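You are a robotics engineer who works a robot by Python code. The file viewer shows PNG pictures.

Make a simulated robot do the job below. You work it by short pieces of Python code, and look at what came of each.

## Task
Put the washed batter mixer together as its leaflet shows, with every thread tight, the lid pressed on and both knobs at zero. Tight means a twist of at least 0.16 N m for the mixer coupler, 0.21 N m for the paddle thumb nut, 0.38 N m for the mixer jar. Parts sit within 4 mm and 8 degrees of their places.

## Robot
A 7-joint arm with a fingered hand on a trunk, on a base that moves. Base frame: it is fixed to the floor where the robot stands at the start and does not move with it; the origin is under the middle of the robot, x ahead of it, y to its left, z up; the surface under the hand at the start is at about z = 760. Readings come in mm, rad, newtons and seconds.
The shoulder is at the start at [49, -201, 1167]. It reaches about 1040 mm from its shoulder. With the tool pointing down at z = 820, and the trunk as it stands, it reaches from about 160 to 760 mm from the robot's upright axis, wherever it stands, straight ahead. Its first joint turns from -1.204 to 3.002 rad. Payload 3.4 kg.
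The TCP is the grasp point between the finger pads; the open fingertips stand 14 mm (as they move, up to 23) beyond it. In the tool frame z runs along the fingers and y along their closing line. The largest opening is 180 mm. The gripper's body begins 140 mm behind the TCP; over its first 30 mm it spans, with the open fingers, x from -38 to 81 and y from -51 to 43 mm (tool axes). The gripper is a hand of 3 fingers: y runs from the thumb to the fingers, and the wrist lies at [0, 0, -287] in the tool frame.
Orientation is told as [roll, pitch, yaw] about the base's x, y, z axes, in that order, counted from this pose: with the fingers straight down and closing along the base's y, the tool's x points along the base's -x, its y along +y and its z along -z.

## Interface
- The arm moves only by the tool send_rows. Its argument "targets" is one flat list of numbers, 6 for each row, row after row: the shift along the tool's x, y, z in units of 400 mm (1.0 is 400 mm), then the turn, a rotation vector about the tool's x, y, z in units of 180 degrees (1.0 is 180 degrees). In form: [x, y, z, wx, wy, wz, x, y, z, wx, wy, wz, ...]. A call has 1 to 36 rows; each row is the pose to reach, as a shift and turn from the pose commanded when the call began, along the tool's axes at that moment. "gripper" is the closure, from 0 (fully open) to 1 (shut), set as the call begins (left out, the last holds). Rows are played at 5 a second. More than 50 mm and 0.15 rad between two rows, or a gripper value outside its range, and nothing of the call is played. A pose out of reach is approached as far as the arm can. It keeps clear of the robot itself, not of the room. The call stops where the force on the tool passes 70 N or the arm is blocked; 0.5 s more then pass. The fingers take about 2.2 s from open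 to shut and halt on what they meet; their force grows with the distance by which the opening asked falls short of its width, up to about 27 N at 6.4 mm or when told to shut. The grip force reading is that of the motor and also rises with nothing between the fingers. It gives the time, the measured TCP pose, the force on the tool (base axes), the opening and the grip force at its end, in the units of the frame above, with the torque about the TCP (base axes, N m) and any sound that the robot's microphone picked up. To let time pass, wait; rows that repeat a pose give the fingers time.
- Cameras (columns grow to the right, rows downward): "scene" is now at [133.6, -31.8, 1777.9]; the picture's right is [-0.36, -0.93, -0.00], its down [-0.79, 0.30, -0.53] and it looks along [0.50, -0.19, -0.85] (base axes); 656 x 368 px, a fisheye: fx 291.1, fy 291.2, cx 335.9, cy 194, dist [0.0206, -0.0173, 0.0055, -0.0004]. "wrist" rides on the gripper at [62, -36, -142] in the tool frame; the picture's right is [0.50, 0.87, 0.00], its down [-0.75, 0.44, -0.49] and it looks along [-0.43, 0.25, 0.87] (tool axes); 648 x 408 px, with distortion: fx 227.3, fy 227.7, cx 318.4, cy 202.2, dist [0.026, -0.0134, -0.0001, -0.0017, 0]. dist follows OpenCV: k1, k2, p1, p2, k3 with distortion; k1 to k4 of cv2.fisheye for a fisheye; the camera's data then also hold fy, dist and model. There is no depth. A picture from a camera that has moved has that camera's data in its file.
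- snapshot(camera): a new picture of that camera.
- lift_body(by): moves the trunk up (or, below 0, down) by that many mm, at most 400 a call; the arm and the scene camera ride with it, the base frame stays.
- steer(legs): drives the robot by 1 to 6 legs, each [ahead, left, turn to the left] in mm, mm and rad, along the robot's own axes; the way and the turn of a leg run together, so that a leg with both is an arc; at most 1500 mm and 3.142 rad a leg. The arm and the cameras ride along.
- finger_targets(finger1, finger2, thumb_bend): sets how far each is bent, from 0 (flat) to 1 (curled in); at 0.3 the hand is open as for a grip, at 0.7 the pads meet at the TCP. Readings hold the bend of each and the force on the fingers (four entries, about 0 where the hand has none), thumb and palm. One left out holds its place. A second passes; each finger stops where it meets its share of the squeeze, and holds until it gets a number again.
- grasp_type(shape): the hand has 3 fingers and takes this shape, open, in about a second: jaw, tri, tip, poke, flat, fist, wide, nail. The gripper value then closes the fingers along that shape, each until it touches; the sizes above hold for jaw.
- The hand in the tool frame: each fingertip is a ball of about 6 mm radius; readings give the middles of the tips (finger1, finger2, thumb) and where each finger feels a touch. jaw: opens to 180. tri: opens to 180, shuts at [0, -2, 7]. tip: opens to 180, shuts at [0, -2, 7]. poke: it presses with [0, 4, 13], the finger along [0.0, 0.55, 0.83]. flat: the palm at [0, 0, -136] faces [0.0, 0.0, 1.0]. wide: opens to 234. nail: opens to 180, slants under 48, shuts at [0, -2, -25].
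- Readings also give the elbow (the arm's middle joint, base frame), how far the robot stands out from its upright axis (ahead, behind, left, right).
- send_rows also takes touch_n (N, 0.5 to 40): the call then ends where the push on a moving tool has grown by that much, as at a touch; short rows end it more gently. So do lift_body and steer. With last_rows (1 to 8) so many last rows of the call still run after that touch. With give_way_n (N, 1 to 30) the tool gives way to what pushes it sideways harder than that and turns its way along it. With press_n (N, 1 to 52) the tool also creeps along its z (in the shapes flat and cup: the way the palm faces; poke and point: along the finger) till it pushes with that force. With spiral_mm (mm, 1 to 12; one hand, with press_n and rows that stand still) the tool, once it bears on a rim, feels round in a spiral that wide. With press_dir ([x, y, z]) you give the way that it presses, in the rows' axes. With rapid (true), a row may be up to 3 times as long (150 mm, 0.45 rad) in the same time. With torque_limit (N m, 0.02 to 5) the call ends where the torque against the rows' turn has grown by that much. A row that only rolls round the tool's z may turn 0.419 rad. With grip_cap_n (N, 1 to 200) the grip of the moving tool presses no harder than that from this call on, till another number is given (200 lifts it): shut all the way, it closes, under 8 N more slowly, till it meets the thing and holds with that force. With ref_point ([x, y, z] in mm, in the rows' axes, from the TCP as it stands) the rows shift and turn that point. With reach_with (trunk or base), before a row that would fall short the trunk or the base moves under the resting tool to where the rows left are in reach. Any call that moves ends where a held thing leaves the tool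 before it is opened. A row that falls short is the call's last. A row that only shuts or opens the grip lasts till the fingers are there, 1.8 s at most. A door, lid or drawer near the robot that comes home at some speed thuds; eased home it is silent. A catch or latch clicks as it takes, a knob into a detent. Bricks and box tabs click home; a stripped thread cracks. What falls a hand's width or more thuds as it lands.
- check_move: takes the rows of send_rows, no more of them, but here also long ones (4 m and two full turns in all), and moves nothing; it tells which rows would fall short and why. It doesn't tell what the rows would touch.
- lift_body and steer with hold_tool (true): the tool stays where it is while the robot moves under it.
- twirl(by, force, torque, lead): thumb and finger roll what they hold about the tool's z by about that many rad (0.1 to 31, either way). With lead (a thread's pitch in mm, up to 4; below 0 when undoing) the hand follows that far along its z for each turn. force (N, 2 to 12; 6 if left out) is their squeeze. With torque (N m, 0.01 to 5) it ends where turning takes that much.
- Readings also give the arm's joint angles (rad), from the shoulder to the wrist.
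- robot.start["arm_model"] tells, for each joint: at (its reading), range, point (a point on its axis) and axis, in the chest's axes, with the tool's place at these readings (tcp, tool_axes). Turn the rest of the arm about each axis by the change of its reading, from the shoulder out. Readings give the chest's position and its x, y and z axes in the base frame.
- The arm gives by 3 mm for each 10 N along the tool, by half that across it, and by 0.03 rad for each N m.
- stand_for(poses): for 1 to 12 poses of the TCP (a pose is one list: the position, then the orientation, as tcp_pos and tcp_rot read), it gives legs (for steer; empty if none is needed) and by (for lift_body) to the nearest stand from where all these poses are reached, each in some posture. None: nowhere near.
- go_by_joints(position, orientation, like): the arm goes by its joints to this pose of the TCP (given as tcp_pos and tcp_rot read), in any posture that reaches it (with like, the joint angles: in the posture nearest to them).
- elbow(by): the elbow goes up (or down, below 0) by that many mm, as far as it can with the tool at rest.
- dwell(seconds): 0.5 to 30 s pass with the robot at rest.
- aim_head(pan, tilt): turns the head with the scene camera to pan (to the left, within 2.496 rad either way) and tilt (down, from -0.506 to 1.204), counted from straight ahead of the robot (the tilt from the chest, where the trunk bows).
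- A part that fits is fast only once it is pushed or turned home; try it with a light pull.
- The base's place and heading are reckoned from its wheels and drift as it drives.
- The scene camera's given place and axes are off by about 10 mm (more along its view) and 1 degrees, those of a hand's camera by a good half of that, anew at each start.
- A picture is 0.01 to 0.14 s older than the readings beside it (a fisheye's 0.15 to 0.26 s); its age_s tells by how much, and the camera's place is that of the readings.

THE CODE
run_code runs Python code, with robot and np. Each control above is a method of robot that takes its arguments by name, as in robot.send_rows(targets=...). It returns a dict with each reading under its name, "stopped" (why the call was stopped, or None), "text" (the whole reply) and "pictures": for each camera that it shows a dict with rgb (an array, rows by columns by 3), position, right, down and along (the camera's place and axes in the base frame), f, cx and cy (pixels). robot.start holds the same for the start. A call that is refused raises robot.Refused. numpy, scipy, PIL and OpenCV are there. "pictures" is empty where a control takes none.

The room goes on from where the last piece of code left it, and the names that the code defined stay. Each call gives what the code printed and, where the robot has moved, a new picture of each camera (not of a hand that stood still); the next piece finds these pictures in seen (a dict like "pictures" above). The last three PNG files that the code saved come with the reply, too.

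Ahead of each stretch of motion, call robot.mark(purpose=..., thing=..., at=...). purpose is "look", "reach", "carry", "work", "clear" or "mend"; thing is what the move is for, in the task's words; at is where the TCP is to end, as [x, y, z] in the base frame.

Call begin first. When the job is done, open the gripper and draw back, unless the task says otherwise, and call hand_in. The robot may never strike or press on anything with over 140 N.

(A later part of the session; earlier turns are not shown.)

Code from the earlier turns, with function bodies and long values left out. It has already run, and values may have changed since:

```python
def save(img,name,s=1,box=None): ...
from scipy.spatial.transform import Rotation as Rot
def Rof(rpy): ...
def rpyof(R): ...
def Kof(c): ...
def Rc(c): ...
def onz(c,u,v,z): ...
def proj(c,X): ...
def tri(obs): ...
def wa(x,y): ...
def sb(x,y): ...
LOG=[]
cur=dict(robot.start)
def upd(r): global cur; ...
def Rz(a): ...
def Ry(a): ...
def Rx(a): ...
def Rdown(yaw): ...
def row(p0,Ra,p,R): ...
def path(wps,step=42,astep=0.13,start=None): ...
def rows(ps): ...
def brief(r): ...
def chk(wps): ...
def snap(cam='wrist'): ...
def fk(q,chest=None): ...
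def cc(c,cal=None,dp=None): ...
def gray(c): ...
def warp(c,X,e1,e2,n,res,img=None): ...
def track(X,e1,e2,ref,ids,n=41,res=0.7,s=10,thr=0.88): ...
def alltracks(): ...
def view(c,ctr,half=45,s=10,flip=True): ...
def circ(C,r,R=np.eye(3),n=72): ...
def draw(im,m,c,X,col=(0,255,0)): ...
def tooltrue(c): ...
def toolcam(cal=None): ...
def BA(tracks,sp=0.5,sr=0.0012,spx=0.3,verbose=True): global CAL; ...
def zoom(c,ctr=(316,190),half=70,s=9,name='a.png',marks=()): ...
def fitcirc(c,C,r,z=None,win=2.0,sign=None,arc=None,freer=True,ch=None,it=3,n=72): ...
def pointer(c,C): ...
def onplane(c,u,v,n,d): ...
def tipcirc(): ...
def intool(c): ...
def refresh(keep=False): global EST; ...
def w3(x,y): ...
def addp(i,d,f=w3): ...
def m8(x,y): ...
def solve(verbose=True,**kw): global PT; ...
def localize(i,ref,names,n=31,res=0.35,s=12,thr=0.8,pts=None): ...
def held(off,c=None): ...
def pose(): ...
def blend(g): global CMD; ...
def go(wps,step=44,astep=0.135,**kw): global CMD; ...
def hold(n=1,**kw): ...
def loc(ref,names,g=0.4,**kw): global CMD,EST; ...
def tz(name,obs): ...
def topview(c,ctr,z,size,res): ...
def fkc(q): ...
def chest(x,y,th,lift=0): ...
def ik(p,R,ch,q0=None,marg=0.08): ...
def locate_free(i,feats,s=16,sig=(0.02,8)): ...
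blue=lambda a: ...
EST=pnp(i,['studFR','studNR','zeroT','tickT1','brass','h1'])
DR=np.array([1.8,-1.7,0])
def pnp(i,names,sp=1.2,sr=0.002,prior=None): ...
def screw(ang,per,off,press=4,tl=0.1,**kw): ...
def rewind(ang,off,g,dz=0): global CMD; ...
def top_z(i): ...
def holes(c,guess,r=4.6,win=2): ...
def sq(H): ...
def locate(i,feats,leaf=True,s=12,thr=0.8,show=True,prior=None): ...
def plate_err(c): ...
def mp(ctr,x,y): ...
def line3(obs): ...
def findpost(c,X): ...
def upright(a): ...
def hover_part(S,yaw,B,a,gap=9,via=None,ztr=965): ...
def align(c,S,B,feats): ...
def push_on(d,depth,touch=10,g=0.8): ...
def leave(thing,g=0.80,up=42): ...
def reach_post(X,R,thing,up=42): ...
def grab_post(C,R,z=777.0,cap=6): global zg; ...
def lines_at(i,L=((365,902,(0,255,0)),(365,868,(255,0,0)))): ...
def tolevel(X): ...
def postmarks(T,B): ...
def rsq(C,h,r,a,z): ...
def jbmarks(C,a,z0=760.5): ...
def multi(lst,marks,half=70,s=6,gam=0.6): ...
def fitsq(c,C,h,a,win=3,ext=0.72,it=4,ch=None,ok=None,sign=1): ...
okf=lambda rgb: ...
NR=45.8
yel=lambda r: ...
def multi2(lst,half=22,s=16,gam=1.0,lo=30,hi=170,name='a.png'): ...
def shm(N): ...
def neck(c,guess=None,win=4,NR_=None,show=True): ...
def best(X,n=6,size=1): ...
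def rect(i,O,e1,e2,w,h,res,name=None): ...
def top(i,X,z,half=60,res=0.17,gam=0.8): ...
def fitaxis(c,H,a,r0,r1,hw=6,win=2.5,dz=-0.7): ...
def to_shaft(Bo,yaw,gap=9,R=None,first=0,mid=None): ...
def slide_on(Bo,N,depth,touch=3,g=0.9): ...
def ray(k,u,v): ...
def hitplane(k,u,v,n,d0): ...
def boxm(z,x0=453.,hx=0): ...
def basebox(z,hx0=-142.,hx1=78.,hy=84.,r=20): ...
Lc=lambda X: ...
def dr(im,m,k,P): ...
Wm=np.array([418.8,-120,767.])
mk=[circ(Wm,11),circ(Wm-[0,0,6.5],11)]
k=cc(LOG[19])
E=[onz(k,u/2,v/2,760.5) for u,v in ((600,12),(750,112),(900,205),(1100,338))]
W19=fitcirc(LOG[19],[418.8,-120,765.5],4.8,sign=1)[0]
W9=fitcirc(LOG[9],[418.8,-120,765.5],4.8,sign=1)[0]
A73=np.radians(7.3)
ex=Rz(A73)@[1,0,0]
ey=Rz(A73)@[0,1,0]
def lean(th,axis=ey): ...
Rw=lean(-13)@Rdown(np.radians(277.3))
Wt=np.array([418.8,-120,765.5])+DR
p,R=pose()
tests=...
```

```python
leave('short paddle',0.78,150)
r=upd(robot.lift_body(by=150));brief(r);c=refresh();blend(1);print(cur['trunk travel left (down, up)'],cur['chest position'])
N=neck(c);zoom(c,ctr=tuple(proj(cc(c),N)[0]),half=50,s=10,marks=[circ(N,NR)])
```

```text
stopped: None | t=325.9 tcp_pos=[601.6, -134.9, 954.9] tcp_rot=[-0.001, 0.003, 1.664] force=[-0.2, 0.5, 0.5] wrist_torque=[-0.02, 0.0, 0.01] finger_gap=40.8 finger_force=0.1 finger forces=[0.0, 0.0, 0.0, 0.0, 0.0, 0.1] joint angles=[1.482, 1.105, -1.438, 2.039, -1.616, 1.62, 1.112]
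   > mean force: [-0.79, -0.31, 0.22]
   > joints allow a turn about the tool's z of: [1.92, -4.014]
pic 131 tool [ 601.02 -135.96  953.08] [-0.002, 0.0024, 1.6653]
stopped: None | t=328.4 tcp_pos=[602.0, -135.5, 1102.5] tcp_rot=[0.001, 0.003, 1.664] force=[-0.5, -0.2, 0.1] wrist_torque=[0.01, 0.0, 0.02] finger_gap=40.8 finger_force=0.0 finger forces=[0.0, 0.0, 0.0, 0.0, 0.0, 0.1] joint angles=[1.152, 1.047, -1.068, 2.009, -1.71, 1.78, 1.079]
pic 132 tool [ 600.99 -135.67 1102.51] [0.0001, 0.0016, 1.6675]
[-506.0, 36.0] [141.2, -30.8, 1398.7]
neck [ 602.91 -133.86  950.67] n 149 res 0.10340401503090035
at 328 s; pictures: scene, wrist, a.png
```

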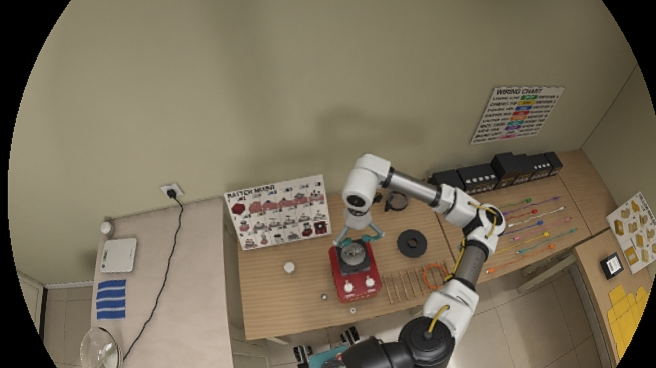

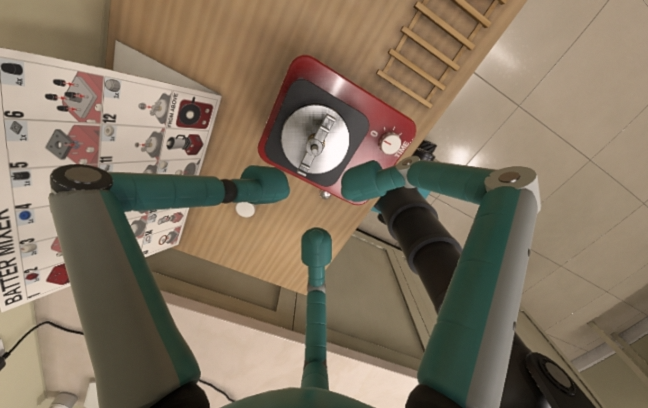

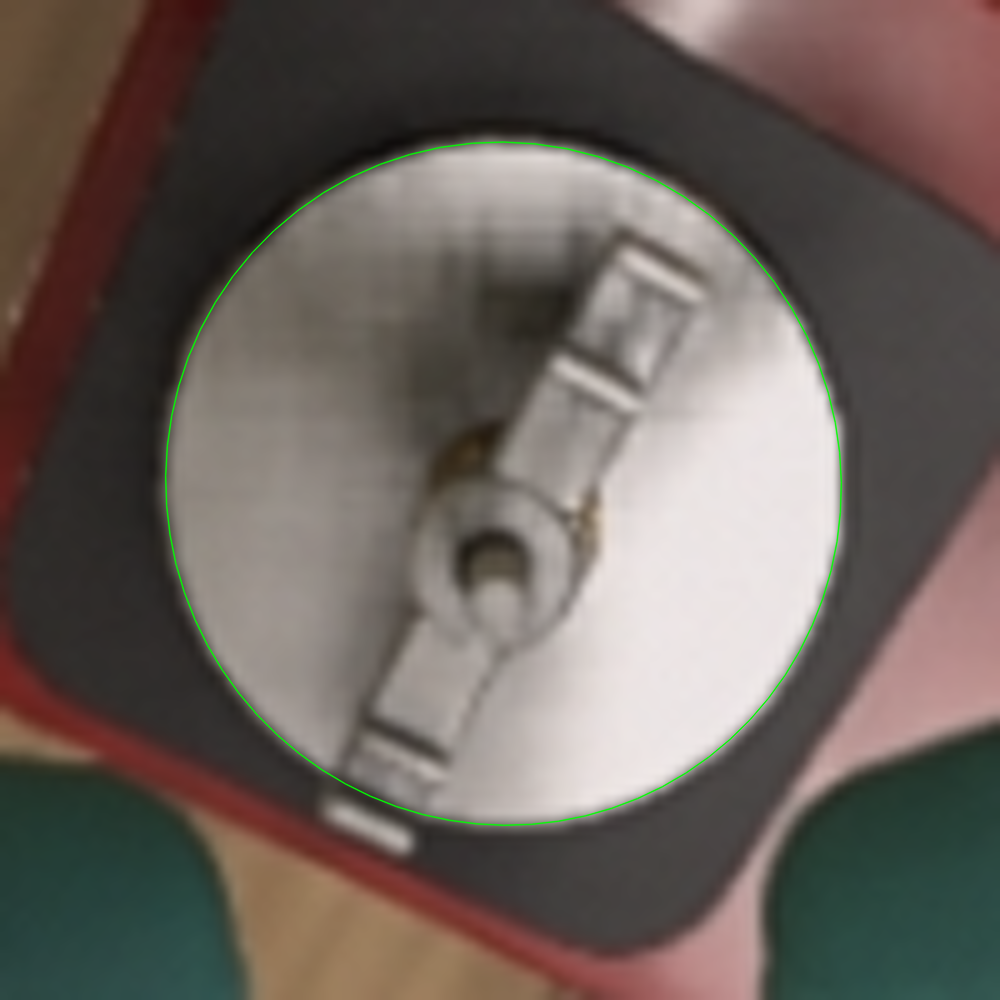

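```python
Wt=np.array([418.8,-120.5,765.5])+DR
TW=Wt+[0,0,7]-Rw@np.array([0,-6,7.])
robot.mark(purpose='reach',thing='washer',at=list(TW))
r=upd(robot.grasp_type(shape='tip'))
Lw=lambda x,y,z:Rz(A73)@np.array([x,y,0.])+[600.8,-132.8,z]+DR
w=[(np.array([560,-50,1050.]),Rdown(2.6)),(np.array([480,10,950.]),Rdown(3.85)),(Lw(-190,125,860),lean(-9)@Rdown(4.75)),(Lw(-186,60,820),Rw,30),(TW+[0,0,24]-3*ex,Rw,14)]
print(len(path(w,44,0.14)));chk(w)
```

```text
29
would fall short: row 9, 10, 11, 12, 13 (row 9: joint 5, 7 at its end (1 is at the shoulder); short by 3.0 mm and 0.855 rad; another posture of the arm reaches the last pose; with reach_with the robot looks for a place from which the rows are in reach)
fingertips at the last pose, as now bent (base frame): [[458.0, -35.0, 808.0], [479.0, -198.0, 809.0], [331.0, -134.0, 777.0]]
at 329 s; pictures: scene, wrist
```

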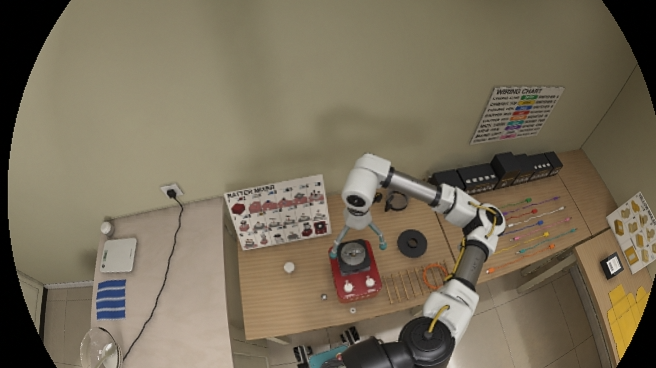

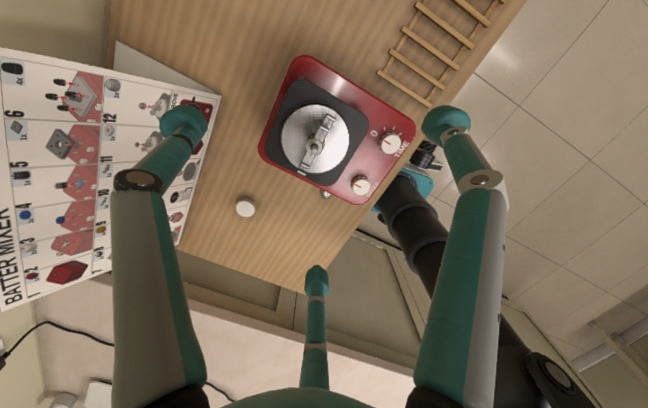

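```python
print(np.round(robot.start['arm_model']['range'],2).tolist(),cur['joint angles'])
CH=chest(134.4,-28,0.279,210);q=np.array(cur['joint angles'])
for P_,R_ in path(w,100,0.5):
    q,e,el=ik(P_,R_,CH,q0=q);print(P_.round(),q.round(2),round(e,1),el.round())
```

```text
[[-1.15, 2.97], [-0.4, 2.57], [-2.57, 2.57], [0.03, 2.51], [-2.86, 2.86], [-2.01, 2.01], [-3.0, 3.0]] [1.154, 1.047, -1.068, 2.011, -1.709, 1.78, 1.08]
[ 580.  -93. 1076.] [ 1.21  0.97 -1.06  2.11 -1.72  1.81  0.77] 0.0 [ 533. -438. 1286.]
[ 560.  -50. 1050.] [ 1.19  0.85 -1.12  2.12 -1.79  1.8   0.42] 0.0 [ 552. -399. 1264.]
[ 533.  -30. 1017.] [ 1.14  0.8  -1.18  2.15 -1.87  1.77  0.08] 0.0 [ 555. -381. 1244.]
[507. -10. 983.] [ 1.1   0.73 -1.24  2.16 -1.95  1.74 -0.26] 0.0 [ 556. -361. 1222.]
[480.  10. 950.] [ 1.06  0.66 -1.31  2.16 -2.04  1.72 -0.6 ] 0.0 [ 554. -338. 1199.]
[439. -12. 905.] [ 0.98  0.68 -1.44  2.27 -2.24  1.69 -0.93] 0.0 [ 538. -347. 1179.]
[398. -35. 860.] [ 0.9   0.7  -1.59  2.36 -2.5   1.66 -1.27] 0.0 [ 516. -360. 1158.]
[402. -56. 847.] [ 0.88  0.77 -1.62  2.37 -2.57  1.61 -1.31] 0.0 [ 507. -385. 1165.]
[406. -77. 833.] [ 0.86  0.84 -1.65  2.38 -2.63  1.55 -1.36] 0.0 [ 496. -408. 1172.]
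[410. -99. 820.] [ 0.84  0.9  -1.68  2.38 -2.7   1.49 -1.4 ] 0.0 [ 485. -430. 1181.]
[ 414. -106.  815.] [ 0.84  0.93 -1.69  2.37 -2.71  1.46 -1.41] 0.0 [ 481. -438. 1185.]
[ 418. -114.  810.] [ 0.83  0.95 -1.69  2.36 -2.71  1.43 -1.43] 0.0 [ 477. -446. 1190.]
[ 422. -122.  805.] [ 0.83  0.98 -1.69  2.35 -2.72  1.39 -1.44] 0.0 [ 473. -453. 1195.]
at 329 s; pictures: none, as the robot has not moved
```

```python
def chk2(w,step=44,astep=0.14):
    r=robot.check_move(targets=rows(path(w,step,astep)));print(r['text'].split('\n')[0]);return r
chk2(w)
Rw2=lean(-13)@Rdown(np.radians(37.3));TW2=Wt+[0,0,7]-Rw2@np.array([5.2,3,7.])
w2=[(np.array([560,-50,1050.]),Rdown(1.4)),(np.array([480,10,950.]),Rdown(1.0)),(Lw(-190,125,860),lean(-9)@Rdown(0.7)),(Lw(-186,60,820),Rw2,30),(TW2+[0,0,24]-3*ex,Rw2,14),(TW2,Rw2),(TW2+75*ey,Rw2)]
chk2(w2)
q=np.array([1.6,1.1,-1.55,2.0,-1.5,1.6,1.1])
for P_,R_ in [pose()]+path(w,100,0.5):
    q,e,el=ik(P_,R_,CH,q0=q);print(P_.round(),q.round(2),round(e,1),el.round())
print(cur['elbow'])
```

```text
would fall short: row 25, 26, 27, 28, 29 (row 25: joint 5, 7 at its end (1 is at the shoulder); short by 3.0 mm and 0.855 rad; another posture of the arm reaches the last pose; with reach_with the robot looks for a place from which the rows are in reach)
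every row is in reach
[ 601. -136. 1103.] [ 1.65  1.14 -1.52  2.08 -1.56  1.61  1.12] 0.0 [ 510. -480. 1376.]
[ 580.  -93. 1076.] [ 1.61  1.03 -1.55  2.11 -1.6   1.57  0.8 ] 0.0 [ 539. -447. 1365.]
[ 560.  -50. 1050.] [ 1.57  0.9  -1.58  2.11 -1.66  1.54  0.46] 0.0 [ 567. -407. 1352.]
[ 533.  -30. 1017.] [ 1.52  0.83 -1.62  2.14 -1.73  1.5   0.15] 0.0 [ 578. -383. 1335.]
[507. -10. 983.] [ 1.47  0.75 -1.66  2.15 -1.81  1.47 -0.16] 0.0 [ 588. -355. 1314.]
[480.  10. 950.] [ 1.41  0.66 -1.7   2.15 -1.89  1.44 -0.48] 0.0 [ 595. -324. 1292.]
[439. -12. 905.] [ 1.35  0.62 -1.82  2.26 -2.12  1.45 -0.73] 0.0 [ 592. -312. 1267.]
[398. -35. 860.] [ 1.26  0.58 -1.97  2.34 -2.39  1.47 -0.99] 0.0 [ 583. -301. 1233.]
[402. -56. 847.] [ 1.25  0.63 -2.02  2.36 -2.47  1.45 -1.02] 0.0 [ 576. -322. 1233.]
[406. -77. 833.] [ 1.24  0.69 -2.07  2.37 -2.55  1.42 -1.06] 0.0 [ 568. -343. 1233.]
[410. -99. 820.] [ 1.23  0.74 -2.11  2.37 -2.64  1.39 -1.09] 0.0 [ 559. -364. 1234.]
[ 414. -106.  815.] [ 1.23  0.77 -2.13  2.36 -2.65  1.37 -1.11] 0.0 [ 556. -374. 1236.]
[ 418. -114.  810.] [ 1.23  0.8  -2.14  2.35 -2.67  1.34 -1.13] 0.0 [ 552. -384. 1239.]
[ 422. -122.  805.] [ 1.23  0.82 -2.15  2.34 -2.68  1.31 -1.15] 0.0 [ 547. -393. 1242.]
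[492.7, -466.2, 1321.9]
at 329 s; pictures: scene, wrist
```

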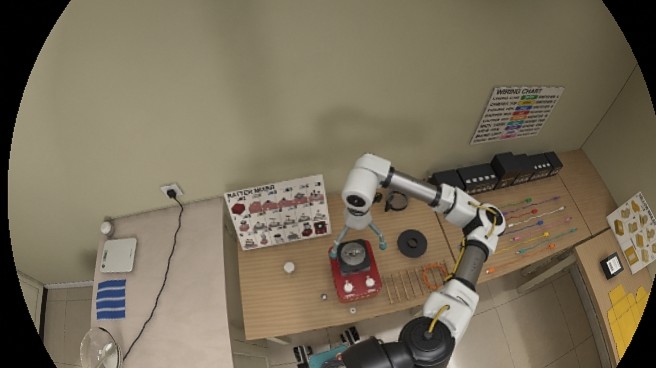

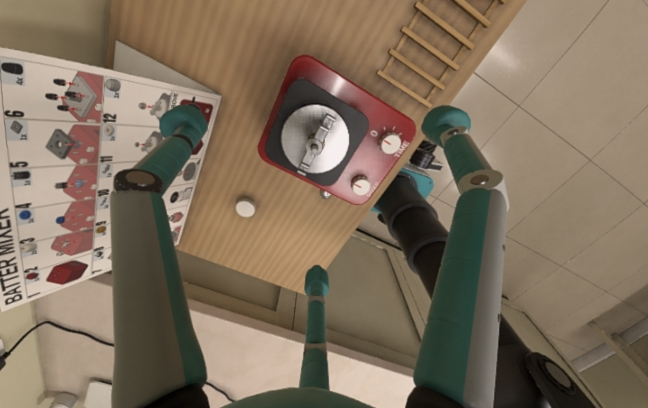

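```python
wa_=[(np.array([560,-50,1050.]),Rdown(2.6)),(np.array([480,10,950.]),Rdown(3.8)),(Lw(-192,125,860),lean(-9)@Rdown(4.65))]
chk2(wa_)
c=go(wa_,astep=0.14,gripper=0.985);tipcirc();print(cur['elbow'])
wb_=[(Lw(-186,60,820),Rw,30),(TW+[0,0,24]-3*ex,Rw,14)]
chk2(wb_+[(TW,Rw),(TW+80*ey,Rw)])
W2,rw,e=fitcirc(c,Wt,4.8,win=3,sign=1);print(W2,rw,e)
save(c['rgb'],'b.png',2)
```

```text
every row is in reach
stopped: None | t=334.5 tcp_pos=[394.3, -33.5, 859.4] tcp_rot=[0.151, 0.034, -1.631] force=[-0.9, 0.0, 0.3] wrist_torque=[0.02, 0.01, -0.03] finger_gap=19.0 finger_force=0.0 finger forces=[0.0, 0.0, 0.0, 0.1, 0.1, 0.0] joint angles=[1.014, 0.648, -1.808, 2.262, -2.436, 1.492, -1.068]
   > joints allow a turn about the tool's z of: [4.887, -2.618]
pic 133 tool [395.36 -33.53 859.57] [0.152, 0.035, -1.6323]
   err [-0.91  1.38 -0.43]
tips [[18.6, 10.4, 6.8], [-16.8, 10.6, 7.8], [-0.1, -10.5, 7.0]] centre [0.88 7.44] r 17.963437759901254
[528.3, -338.2, 1219.6]
every row is in reach
[ 421.26 -120.17  765.5 ] 4.407292266457985 0.14668157401710386
at 335 s; pictures: scene, wrist, b.png
```

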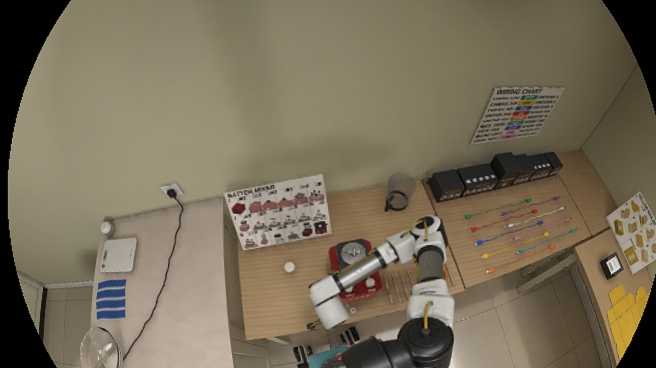

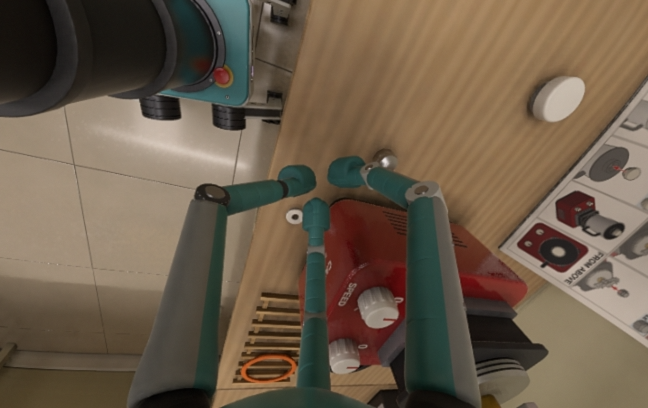

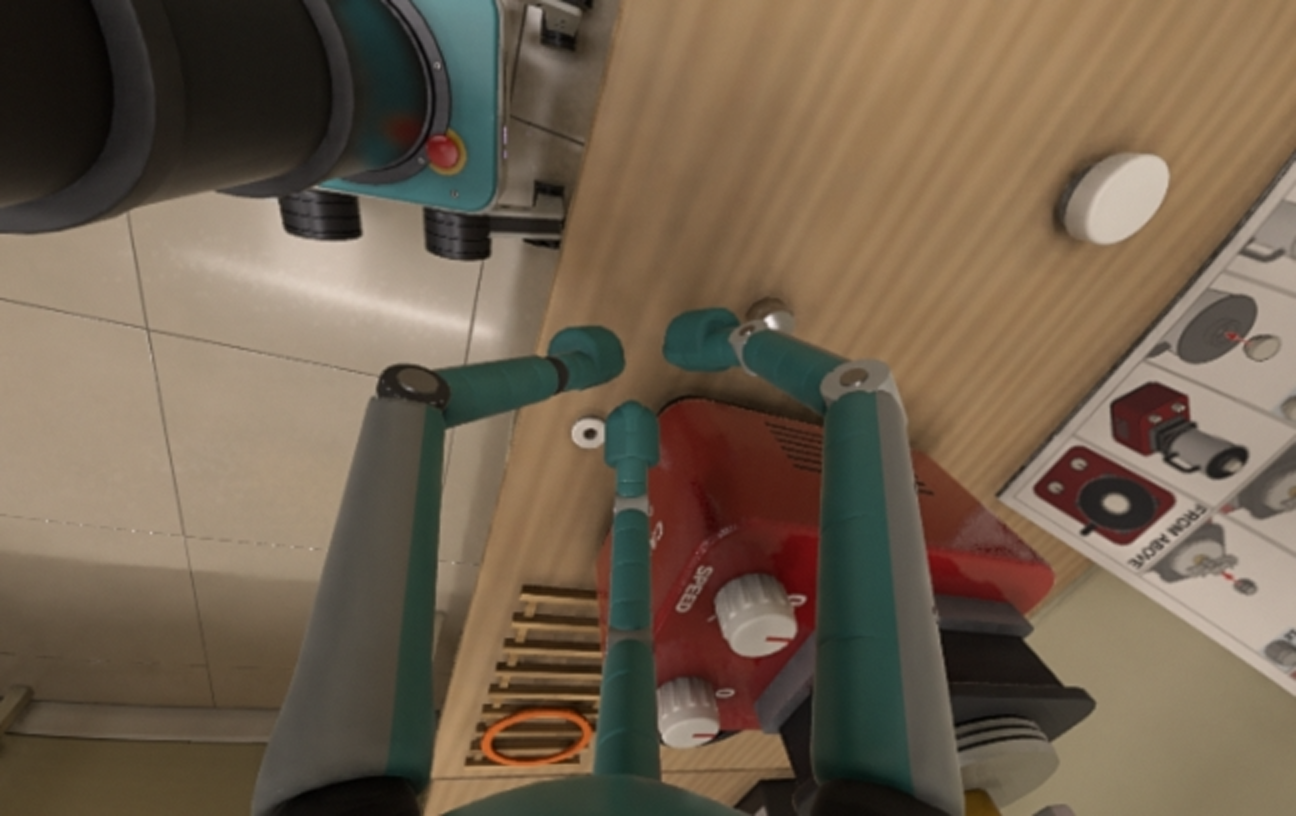

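```python
save(np.clip((c['rgb']/255.)**0.6*255,0,255).astype(np.uint8),'c.png',6,(360,260,580,408))
TW=np.r_[W2[:2],765.5]+[0,0,7]-Rw@np.array([0,-6,7.])
wb_=[(Lw(-188,70,825),Rw,22),(TW+[0,0,24]-2*ex,Rw,14)]
c=go(wb_,gripper=0.98,grip_cap_n=30);tipcirc();print(cur['elbow'])
save(c['rgb'],'b.png',2)
th=EST[0]+EST[1]@np.array(cur['fingertips'][2]);print('thumb',th,W2)
zoom(c,half=60,s=8,marks=[circ(W2,12),circ(W2,4.8)])
```

```text
stopped: None | t=336.6 tcp_pos=[423.5, -122.7, 804.3] tcp_rot=[0.228, -0.003, -1.441] force=[-0.4, 0.2, -0.3] wrist_torque=[0.02, 0.04, 0.0] finger_gap=2.9 finger_force=0.1 finger forces=[0.0, 0.1, 0.0, 0.0, 0.0, 0.0] joint angles=[1.038, 0.852, -2.011, 2.239, -2.656, 1.272, -1.283]
   > joints allow a turn about the tool's z of: [5.236, -2.269]
pic 134 tool [ 423.46 -120.45  805.77] [0.2264, -0.0017, -1.4409]
   err [-0.06 -0.57  1.1 ]
tips [[7.3, 4.2, 6.8], [-7.1, 3.9, 6.2], [0.8, -8.2, 6.9]] centre [0.18 0.03] r 8.249670323174387
[507.7, -410.7, 1248.2]
thumb [ 416.97 -120.51  797.2 ] [ 421.26 -120.17  765.5 ]
at 337 s; pictures: scene, wrist, c.png, b.png, a.png
```

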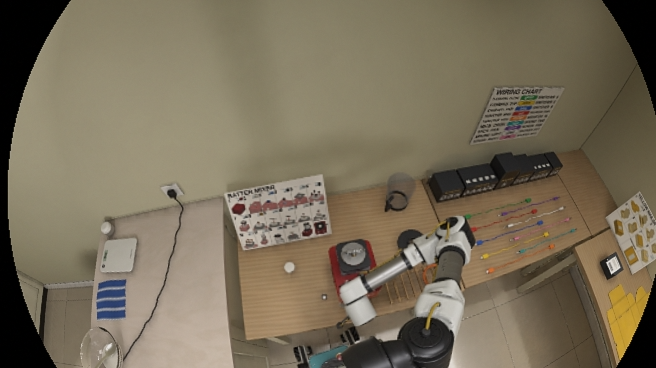

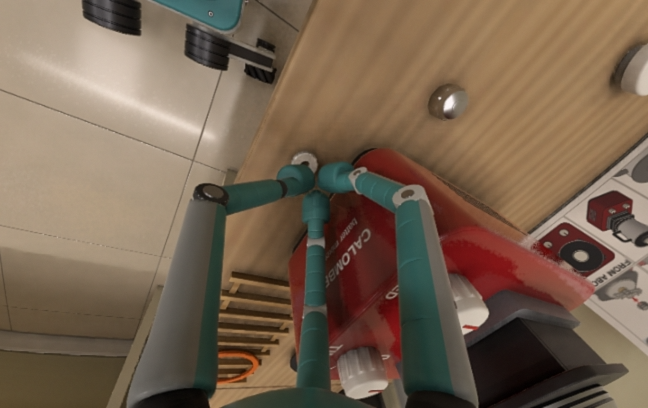

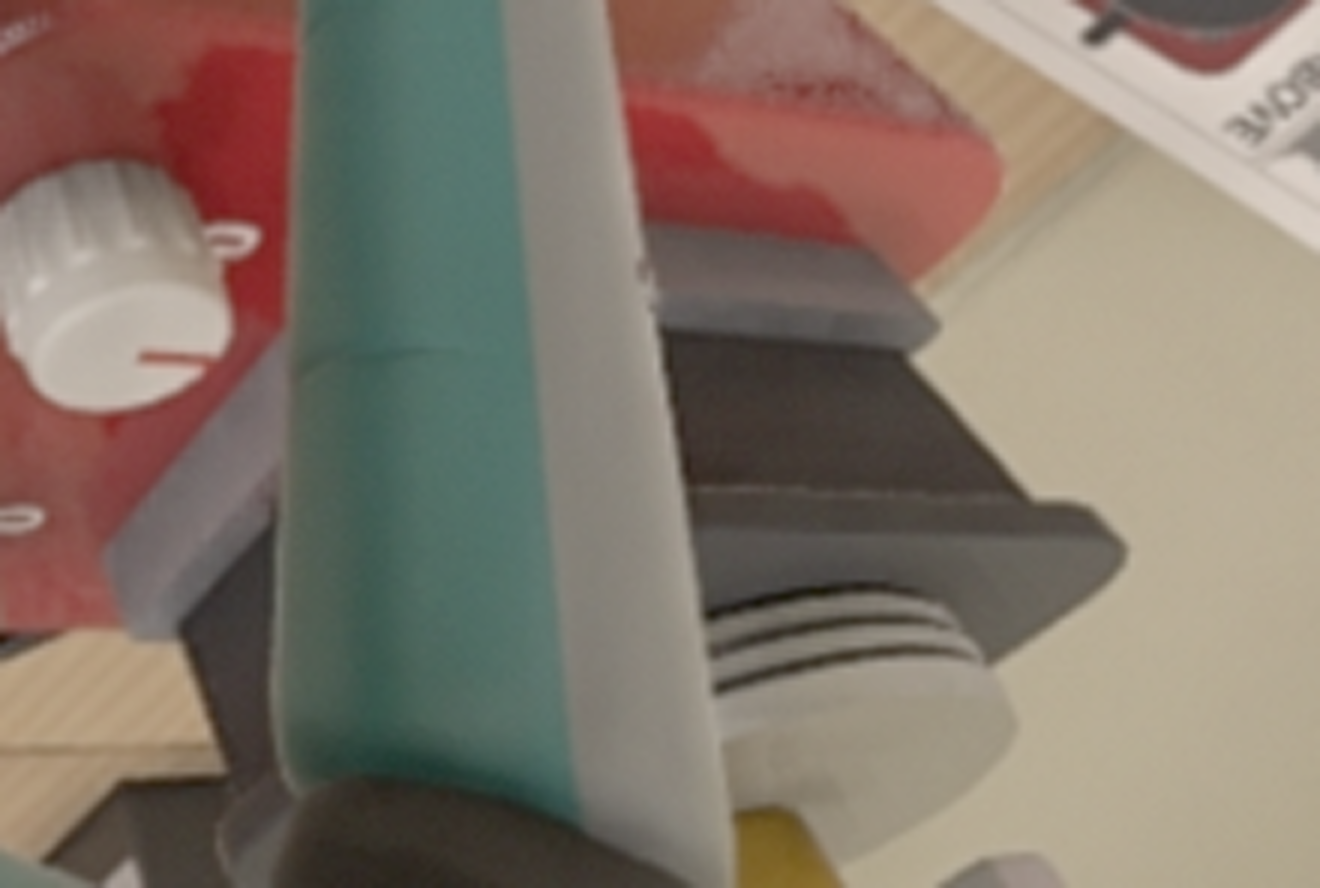

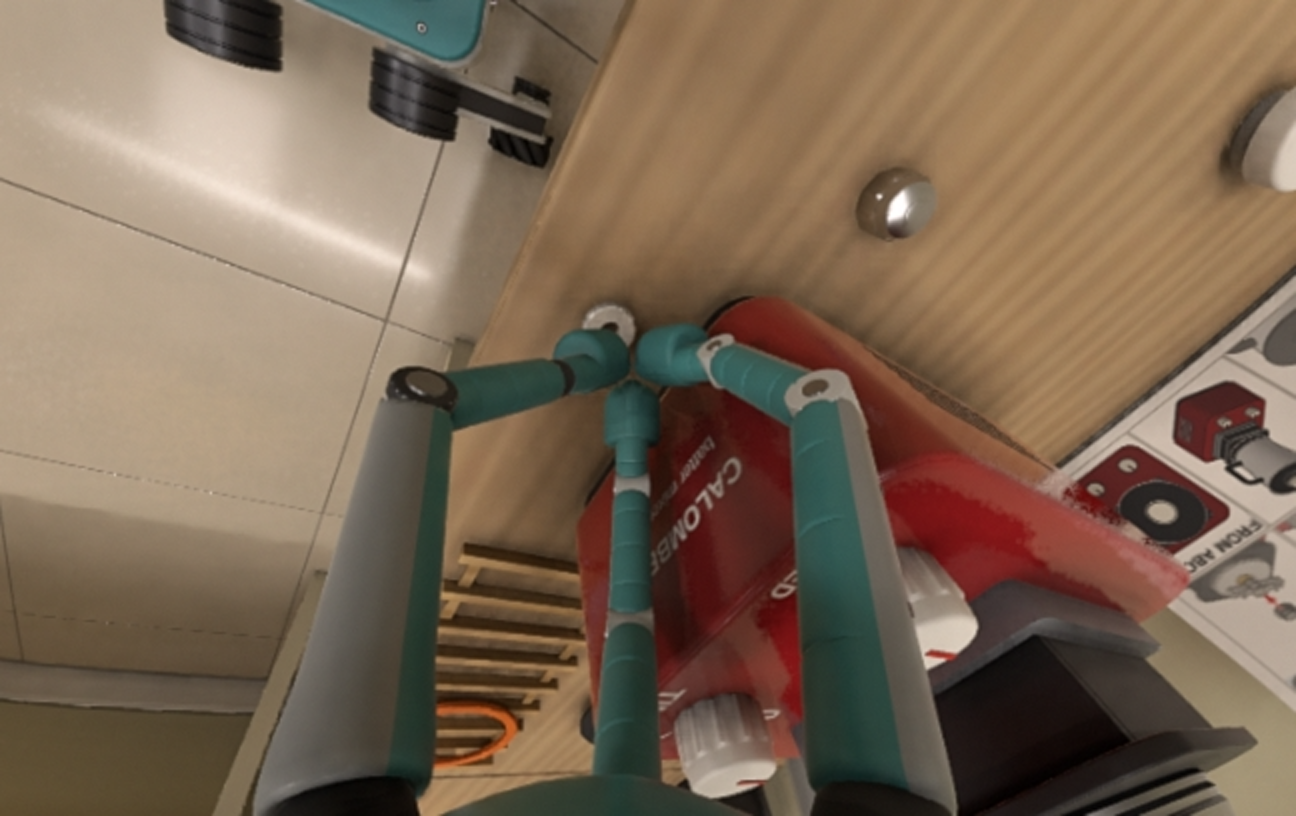

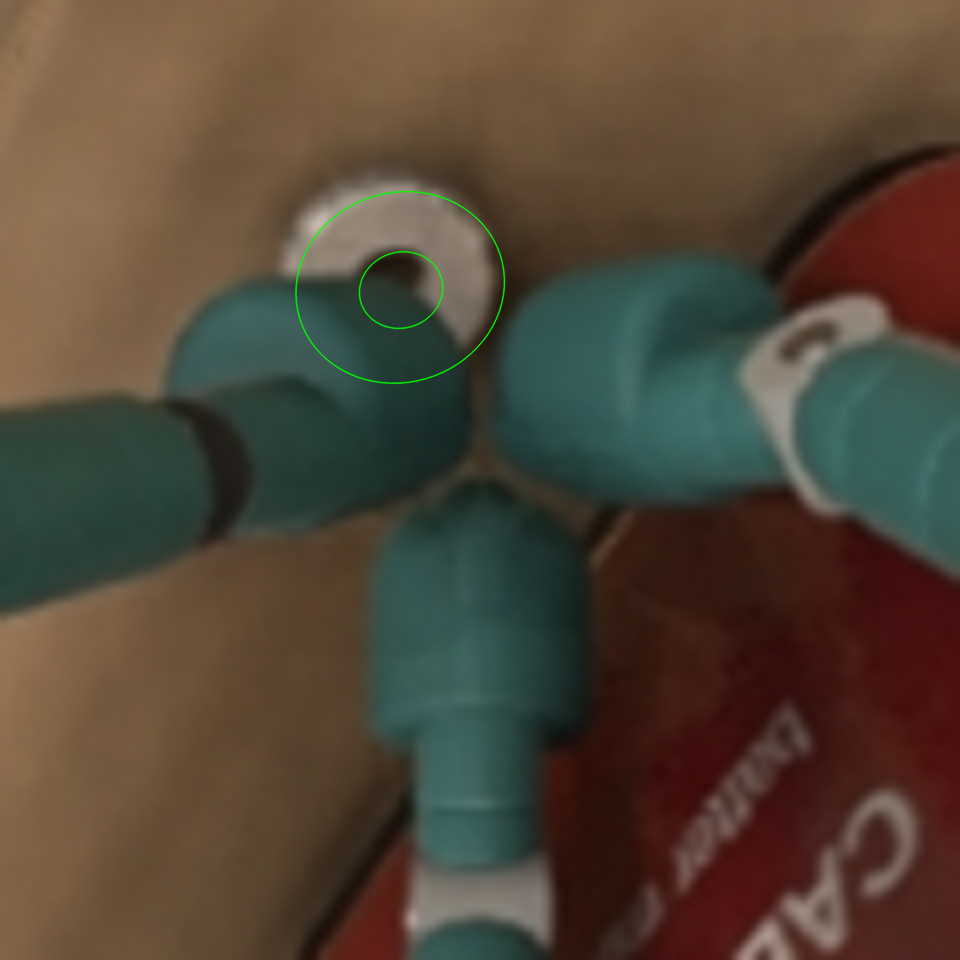

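```python
W3=fitcirc(c,[420,-119.4,765.5],12,win=2,sign=-1,ch=lambda r:r[...,2],arc=lambda a:np.cos(a-np.radians(100))>0.1,freer=False)[0];print(W3)
p,R=pose();d=W3-th
c=go([(p+[d[0]-0.5,d[1],-15],R,8),(p+[d[0]-0.5,d[1],-31],R,2.5)],touch_n=2.5)
th=EST[0]+EST[1]@np.array(cur['fingertips'][2]);print('thumb',th)
zoom(c,half=60,s=8,marks=[circ(W3,12),circ(W3,4.8)])
```

```text
[ 419.45 -120.19  765.5 ]
stopped: stopped in row 9: the force on the tool changed by as much as was asked; the commanded pose now lies on the row's line, as far along as the tool got | t=339.2 tcp_pos=[425.3, -121.4, 778.5] tcp_rot=[0.228, -0.003, -1.441] force=[0.2, 0.1, 0.2] wrist_torque=[0.0, 0.03, 0.0] finger_gap=4.2 finger_force=0.1 finger forces=[0.0, 0.0, 0.0, 0.0, 2.6, 0.0] joint angles=[1.002, 0.829, -2.016, 2.169, -2.686, 1.23, -1.283]
   > touch: [-, -, [0.1, -10.5, 11.2]]
   > joints allow a turn about the tool's z of: [5.061, -2.269]
   > stopped in row 9: the force on the tool changed by as much as was asked; the commanded pose now lies on the row's line, as far along as the tool got
pic 135 tool [ 426.36 -120.65  778.65] [0.2246, -0.0001, -1.4379]
   err [ 0.88 -0.88  4.59]
thumb [ 419.85 -120.71  770.09]
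at 339 s; pictures: scene, wrist, a.png
```

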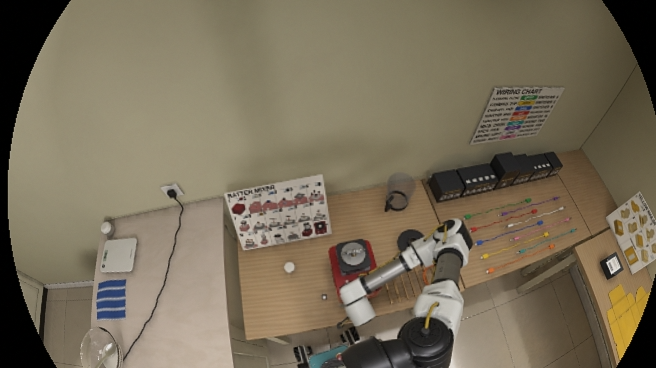

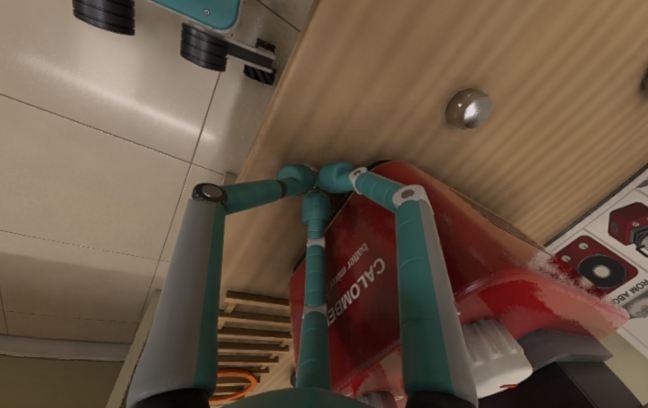

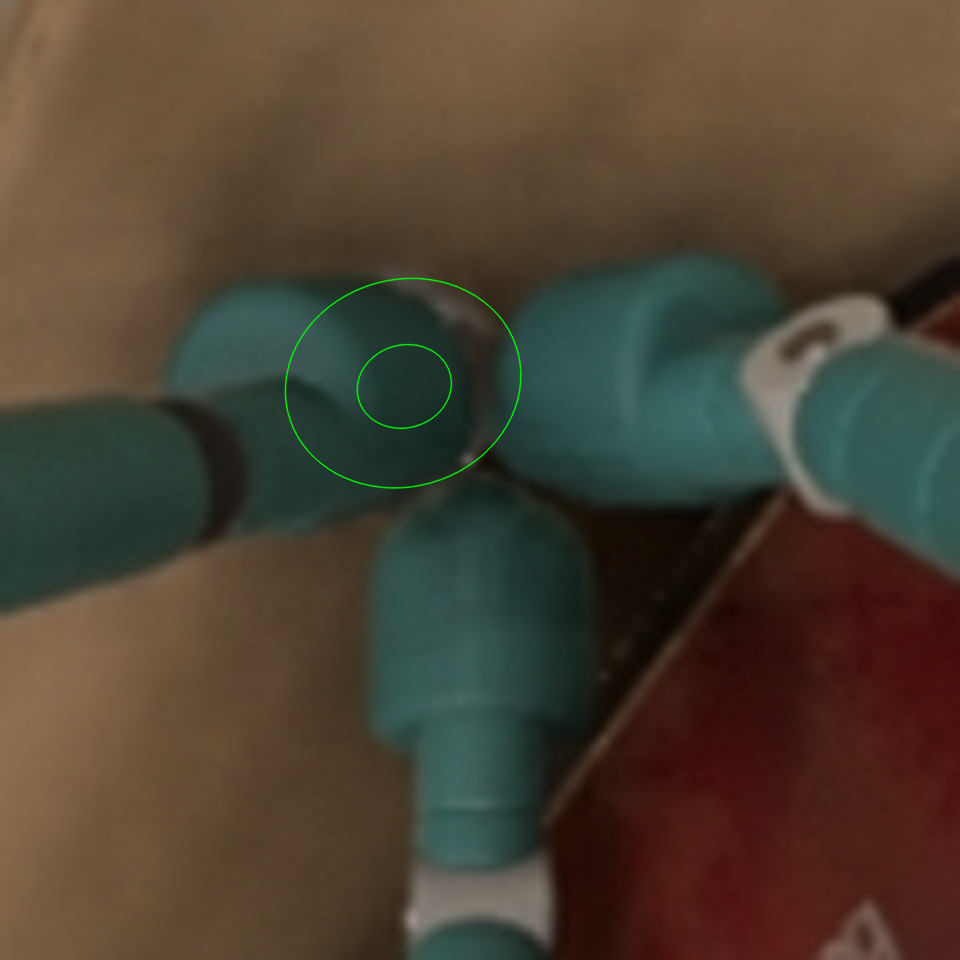

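```python
p,R=pose();T=p+85*ey-3*ex
robot.mark(purpose='work',thing='washer',at=list(T))
c=go([(p+3*ey,R,3),(T,R,11)],press_n=2.5,press_dir=[float(x) for x in R.T@[0,0,-1.]])
th=EST[0]+EST[1]@np.array(cur['fingertips'][2]);print('thumb',th)
zoom(c,half=60,s=8,name='b.png')
p,R=pose();yW=np.radians(252)
robot.mark(purpose='reach',thing='washer',at=[th[0],th[1],743])
c=go([(p+[0,0,14],R,14),(np.r_[th[:2],825],Rdown(yW),20)])
save(c['rgb'],'a.png',2)
```

```text
stopped: None | t=341.5 tcp_pos=[412.8, -38.6, 779.8] tcp_rot=[0.226, -0.004, -1.439] force=[-0.4, 0.1, 3.1] wrist_torque=[-0.02, 0.0, -0.01] finger_gap=3.7 finger_force=0.1 finger forces=[0.0, 0.0, 0.0, 0.0, 4.7, 0.1] joint angles=[0.956, 0.599, -1.932, 2.084, -2.62, 1.361, -1.232]
   > touch: [-, -, [1.0, -11.4, 10.7]]
   > joints allow a turn about the tool's z of: [4.712, -2.443]
pic 136 tool [411.61 -37.4  779.16] [0.2242, -0.0024, -1.4386]
   err [-0.97 -0.68  0.52]
thumb [405.1  -37.48 770.61]
stopped: None | t=343.7 tcp_pos=[406.3, -36.2, 823.7] tcp_rot=[0.0, 0.005, -1.89] force=[-0.8, 0.4, 0.1] wrist_torque=[0.01, -0.01, 0.0] finger_gap=3.7 finger_force=0.1 finger forces=[0.1, 0.0, 0.0, 0.0, 0.0, 0.0] joint angles=[0.953, 0.7, -1.737, 2.077, -2.283, 1.342, -1.04]
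   > joints allow a turn about the tool's z of: [4.887, -2.443]
pic 137 tool [406.29 -35.73 824.98] [0.0002, 0.0053, -1.8916]
   err [ 1.19  1.76 -0.02]
at 344 s; pictures: scene, wrist, b.png, a.png
```

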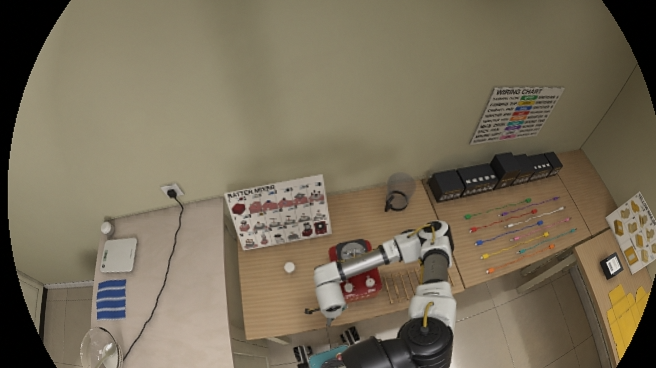

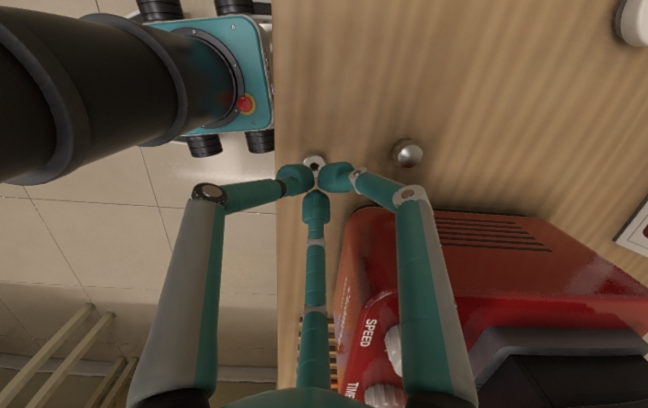

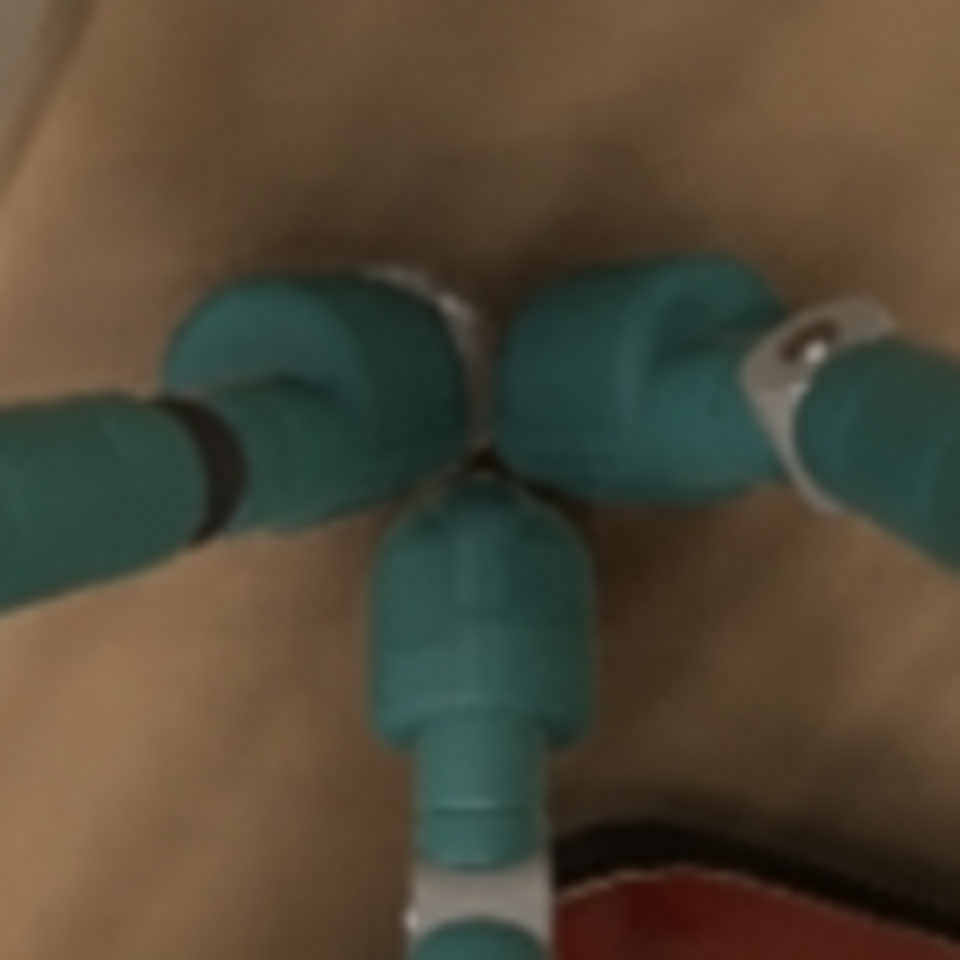

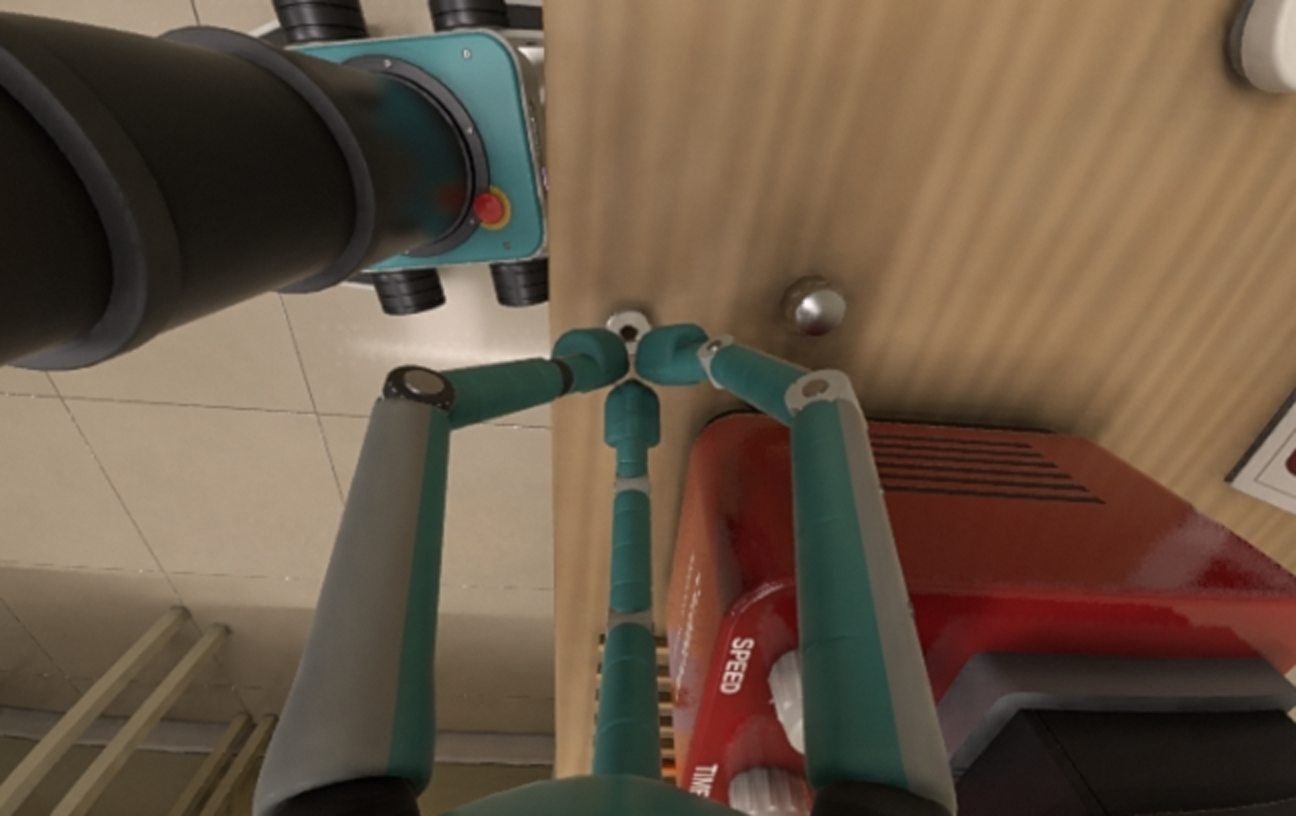

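```python
W4=fitcirc(c,[405,-36,765.5],4.8,win=3,sign=1)[0];print(W4,Lc(W4-DR))
r=upd(robot.grasp_type(shape='nail'))
p,R=pose()
c=go([(np.r_[W4[:2],795],Rdown(yW),4),(np.r_[W4[:2],768],Rdown(yW),9)],gripper=0.81)
W4,rw,e=fitcirc(c,W4,4.8,win=3,sign=1);print(W4,rw,e,tolevel(W4));tipcirc();print(cur['elbow'])
zoom(c,half=70,s=7,marks=[circ(W4,12)])
```

```text
[404.39 -37.97 765.5 ] [-184.34  120.93  765.5 ]
stopped: None | t=347.4 tcp_pos=[405.1, -38.3, 766.5] tcp_rot=[0.002, -0.004, -1.892] force=[0.9, 0.5, -0.7] wrist_torque=[-0.01, 0.01, 0.0] finger_gap=33.7 finger_force=0.0 finger forces=[0.0, 0.0, 0.0, 0.0, 0.1, 0.1] joint angles=[0.881, 0.663, -1.77, 1.943, -2.347, 1.253, -1.073]
   > joints allow a turn about the tool's z of: [4.887, -2.443]
pic 138 tool [404.71 -38.5  767.15] [0.001, -0.0034, -1.8901]
   err [ 0.32 -0.53 -0.85]
[403.99 -39.12 765.5 ] 4.638908325470931 0.143184493801424 [ 0.8  -0.49 -1.65]
tips [[20.3, 11.8, -25.1], [-18.7, 11.0, -25.2], [0.1, -23.4, -24.6]] centre [ 1.05 -0.55] r 22.873223169030712
[501.3, -350.5, 1187.7]
at 347 s; pictures: scene, wrist, a.png
```

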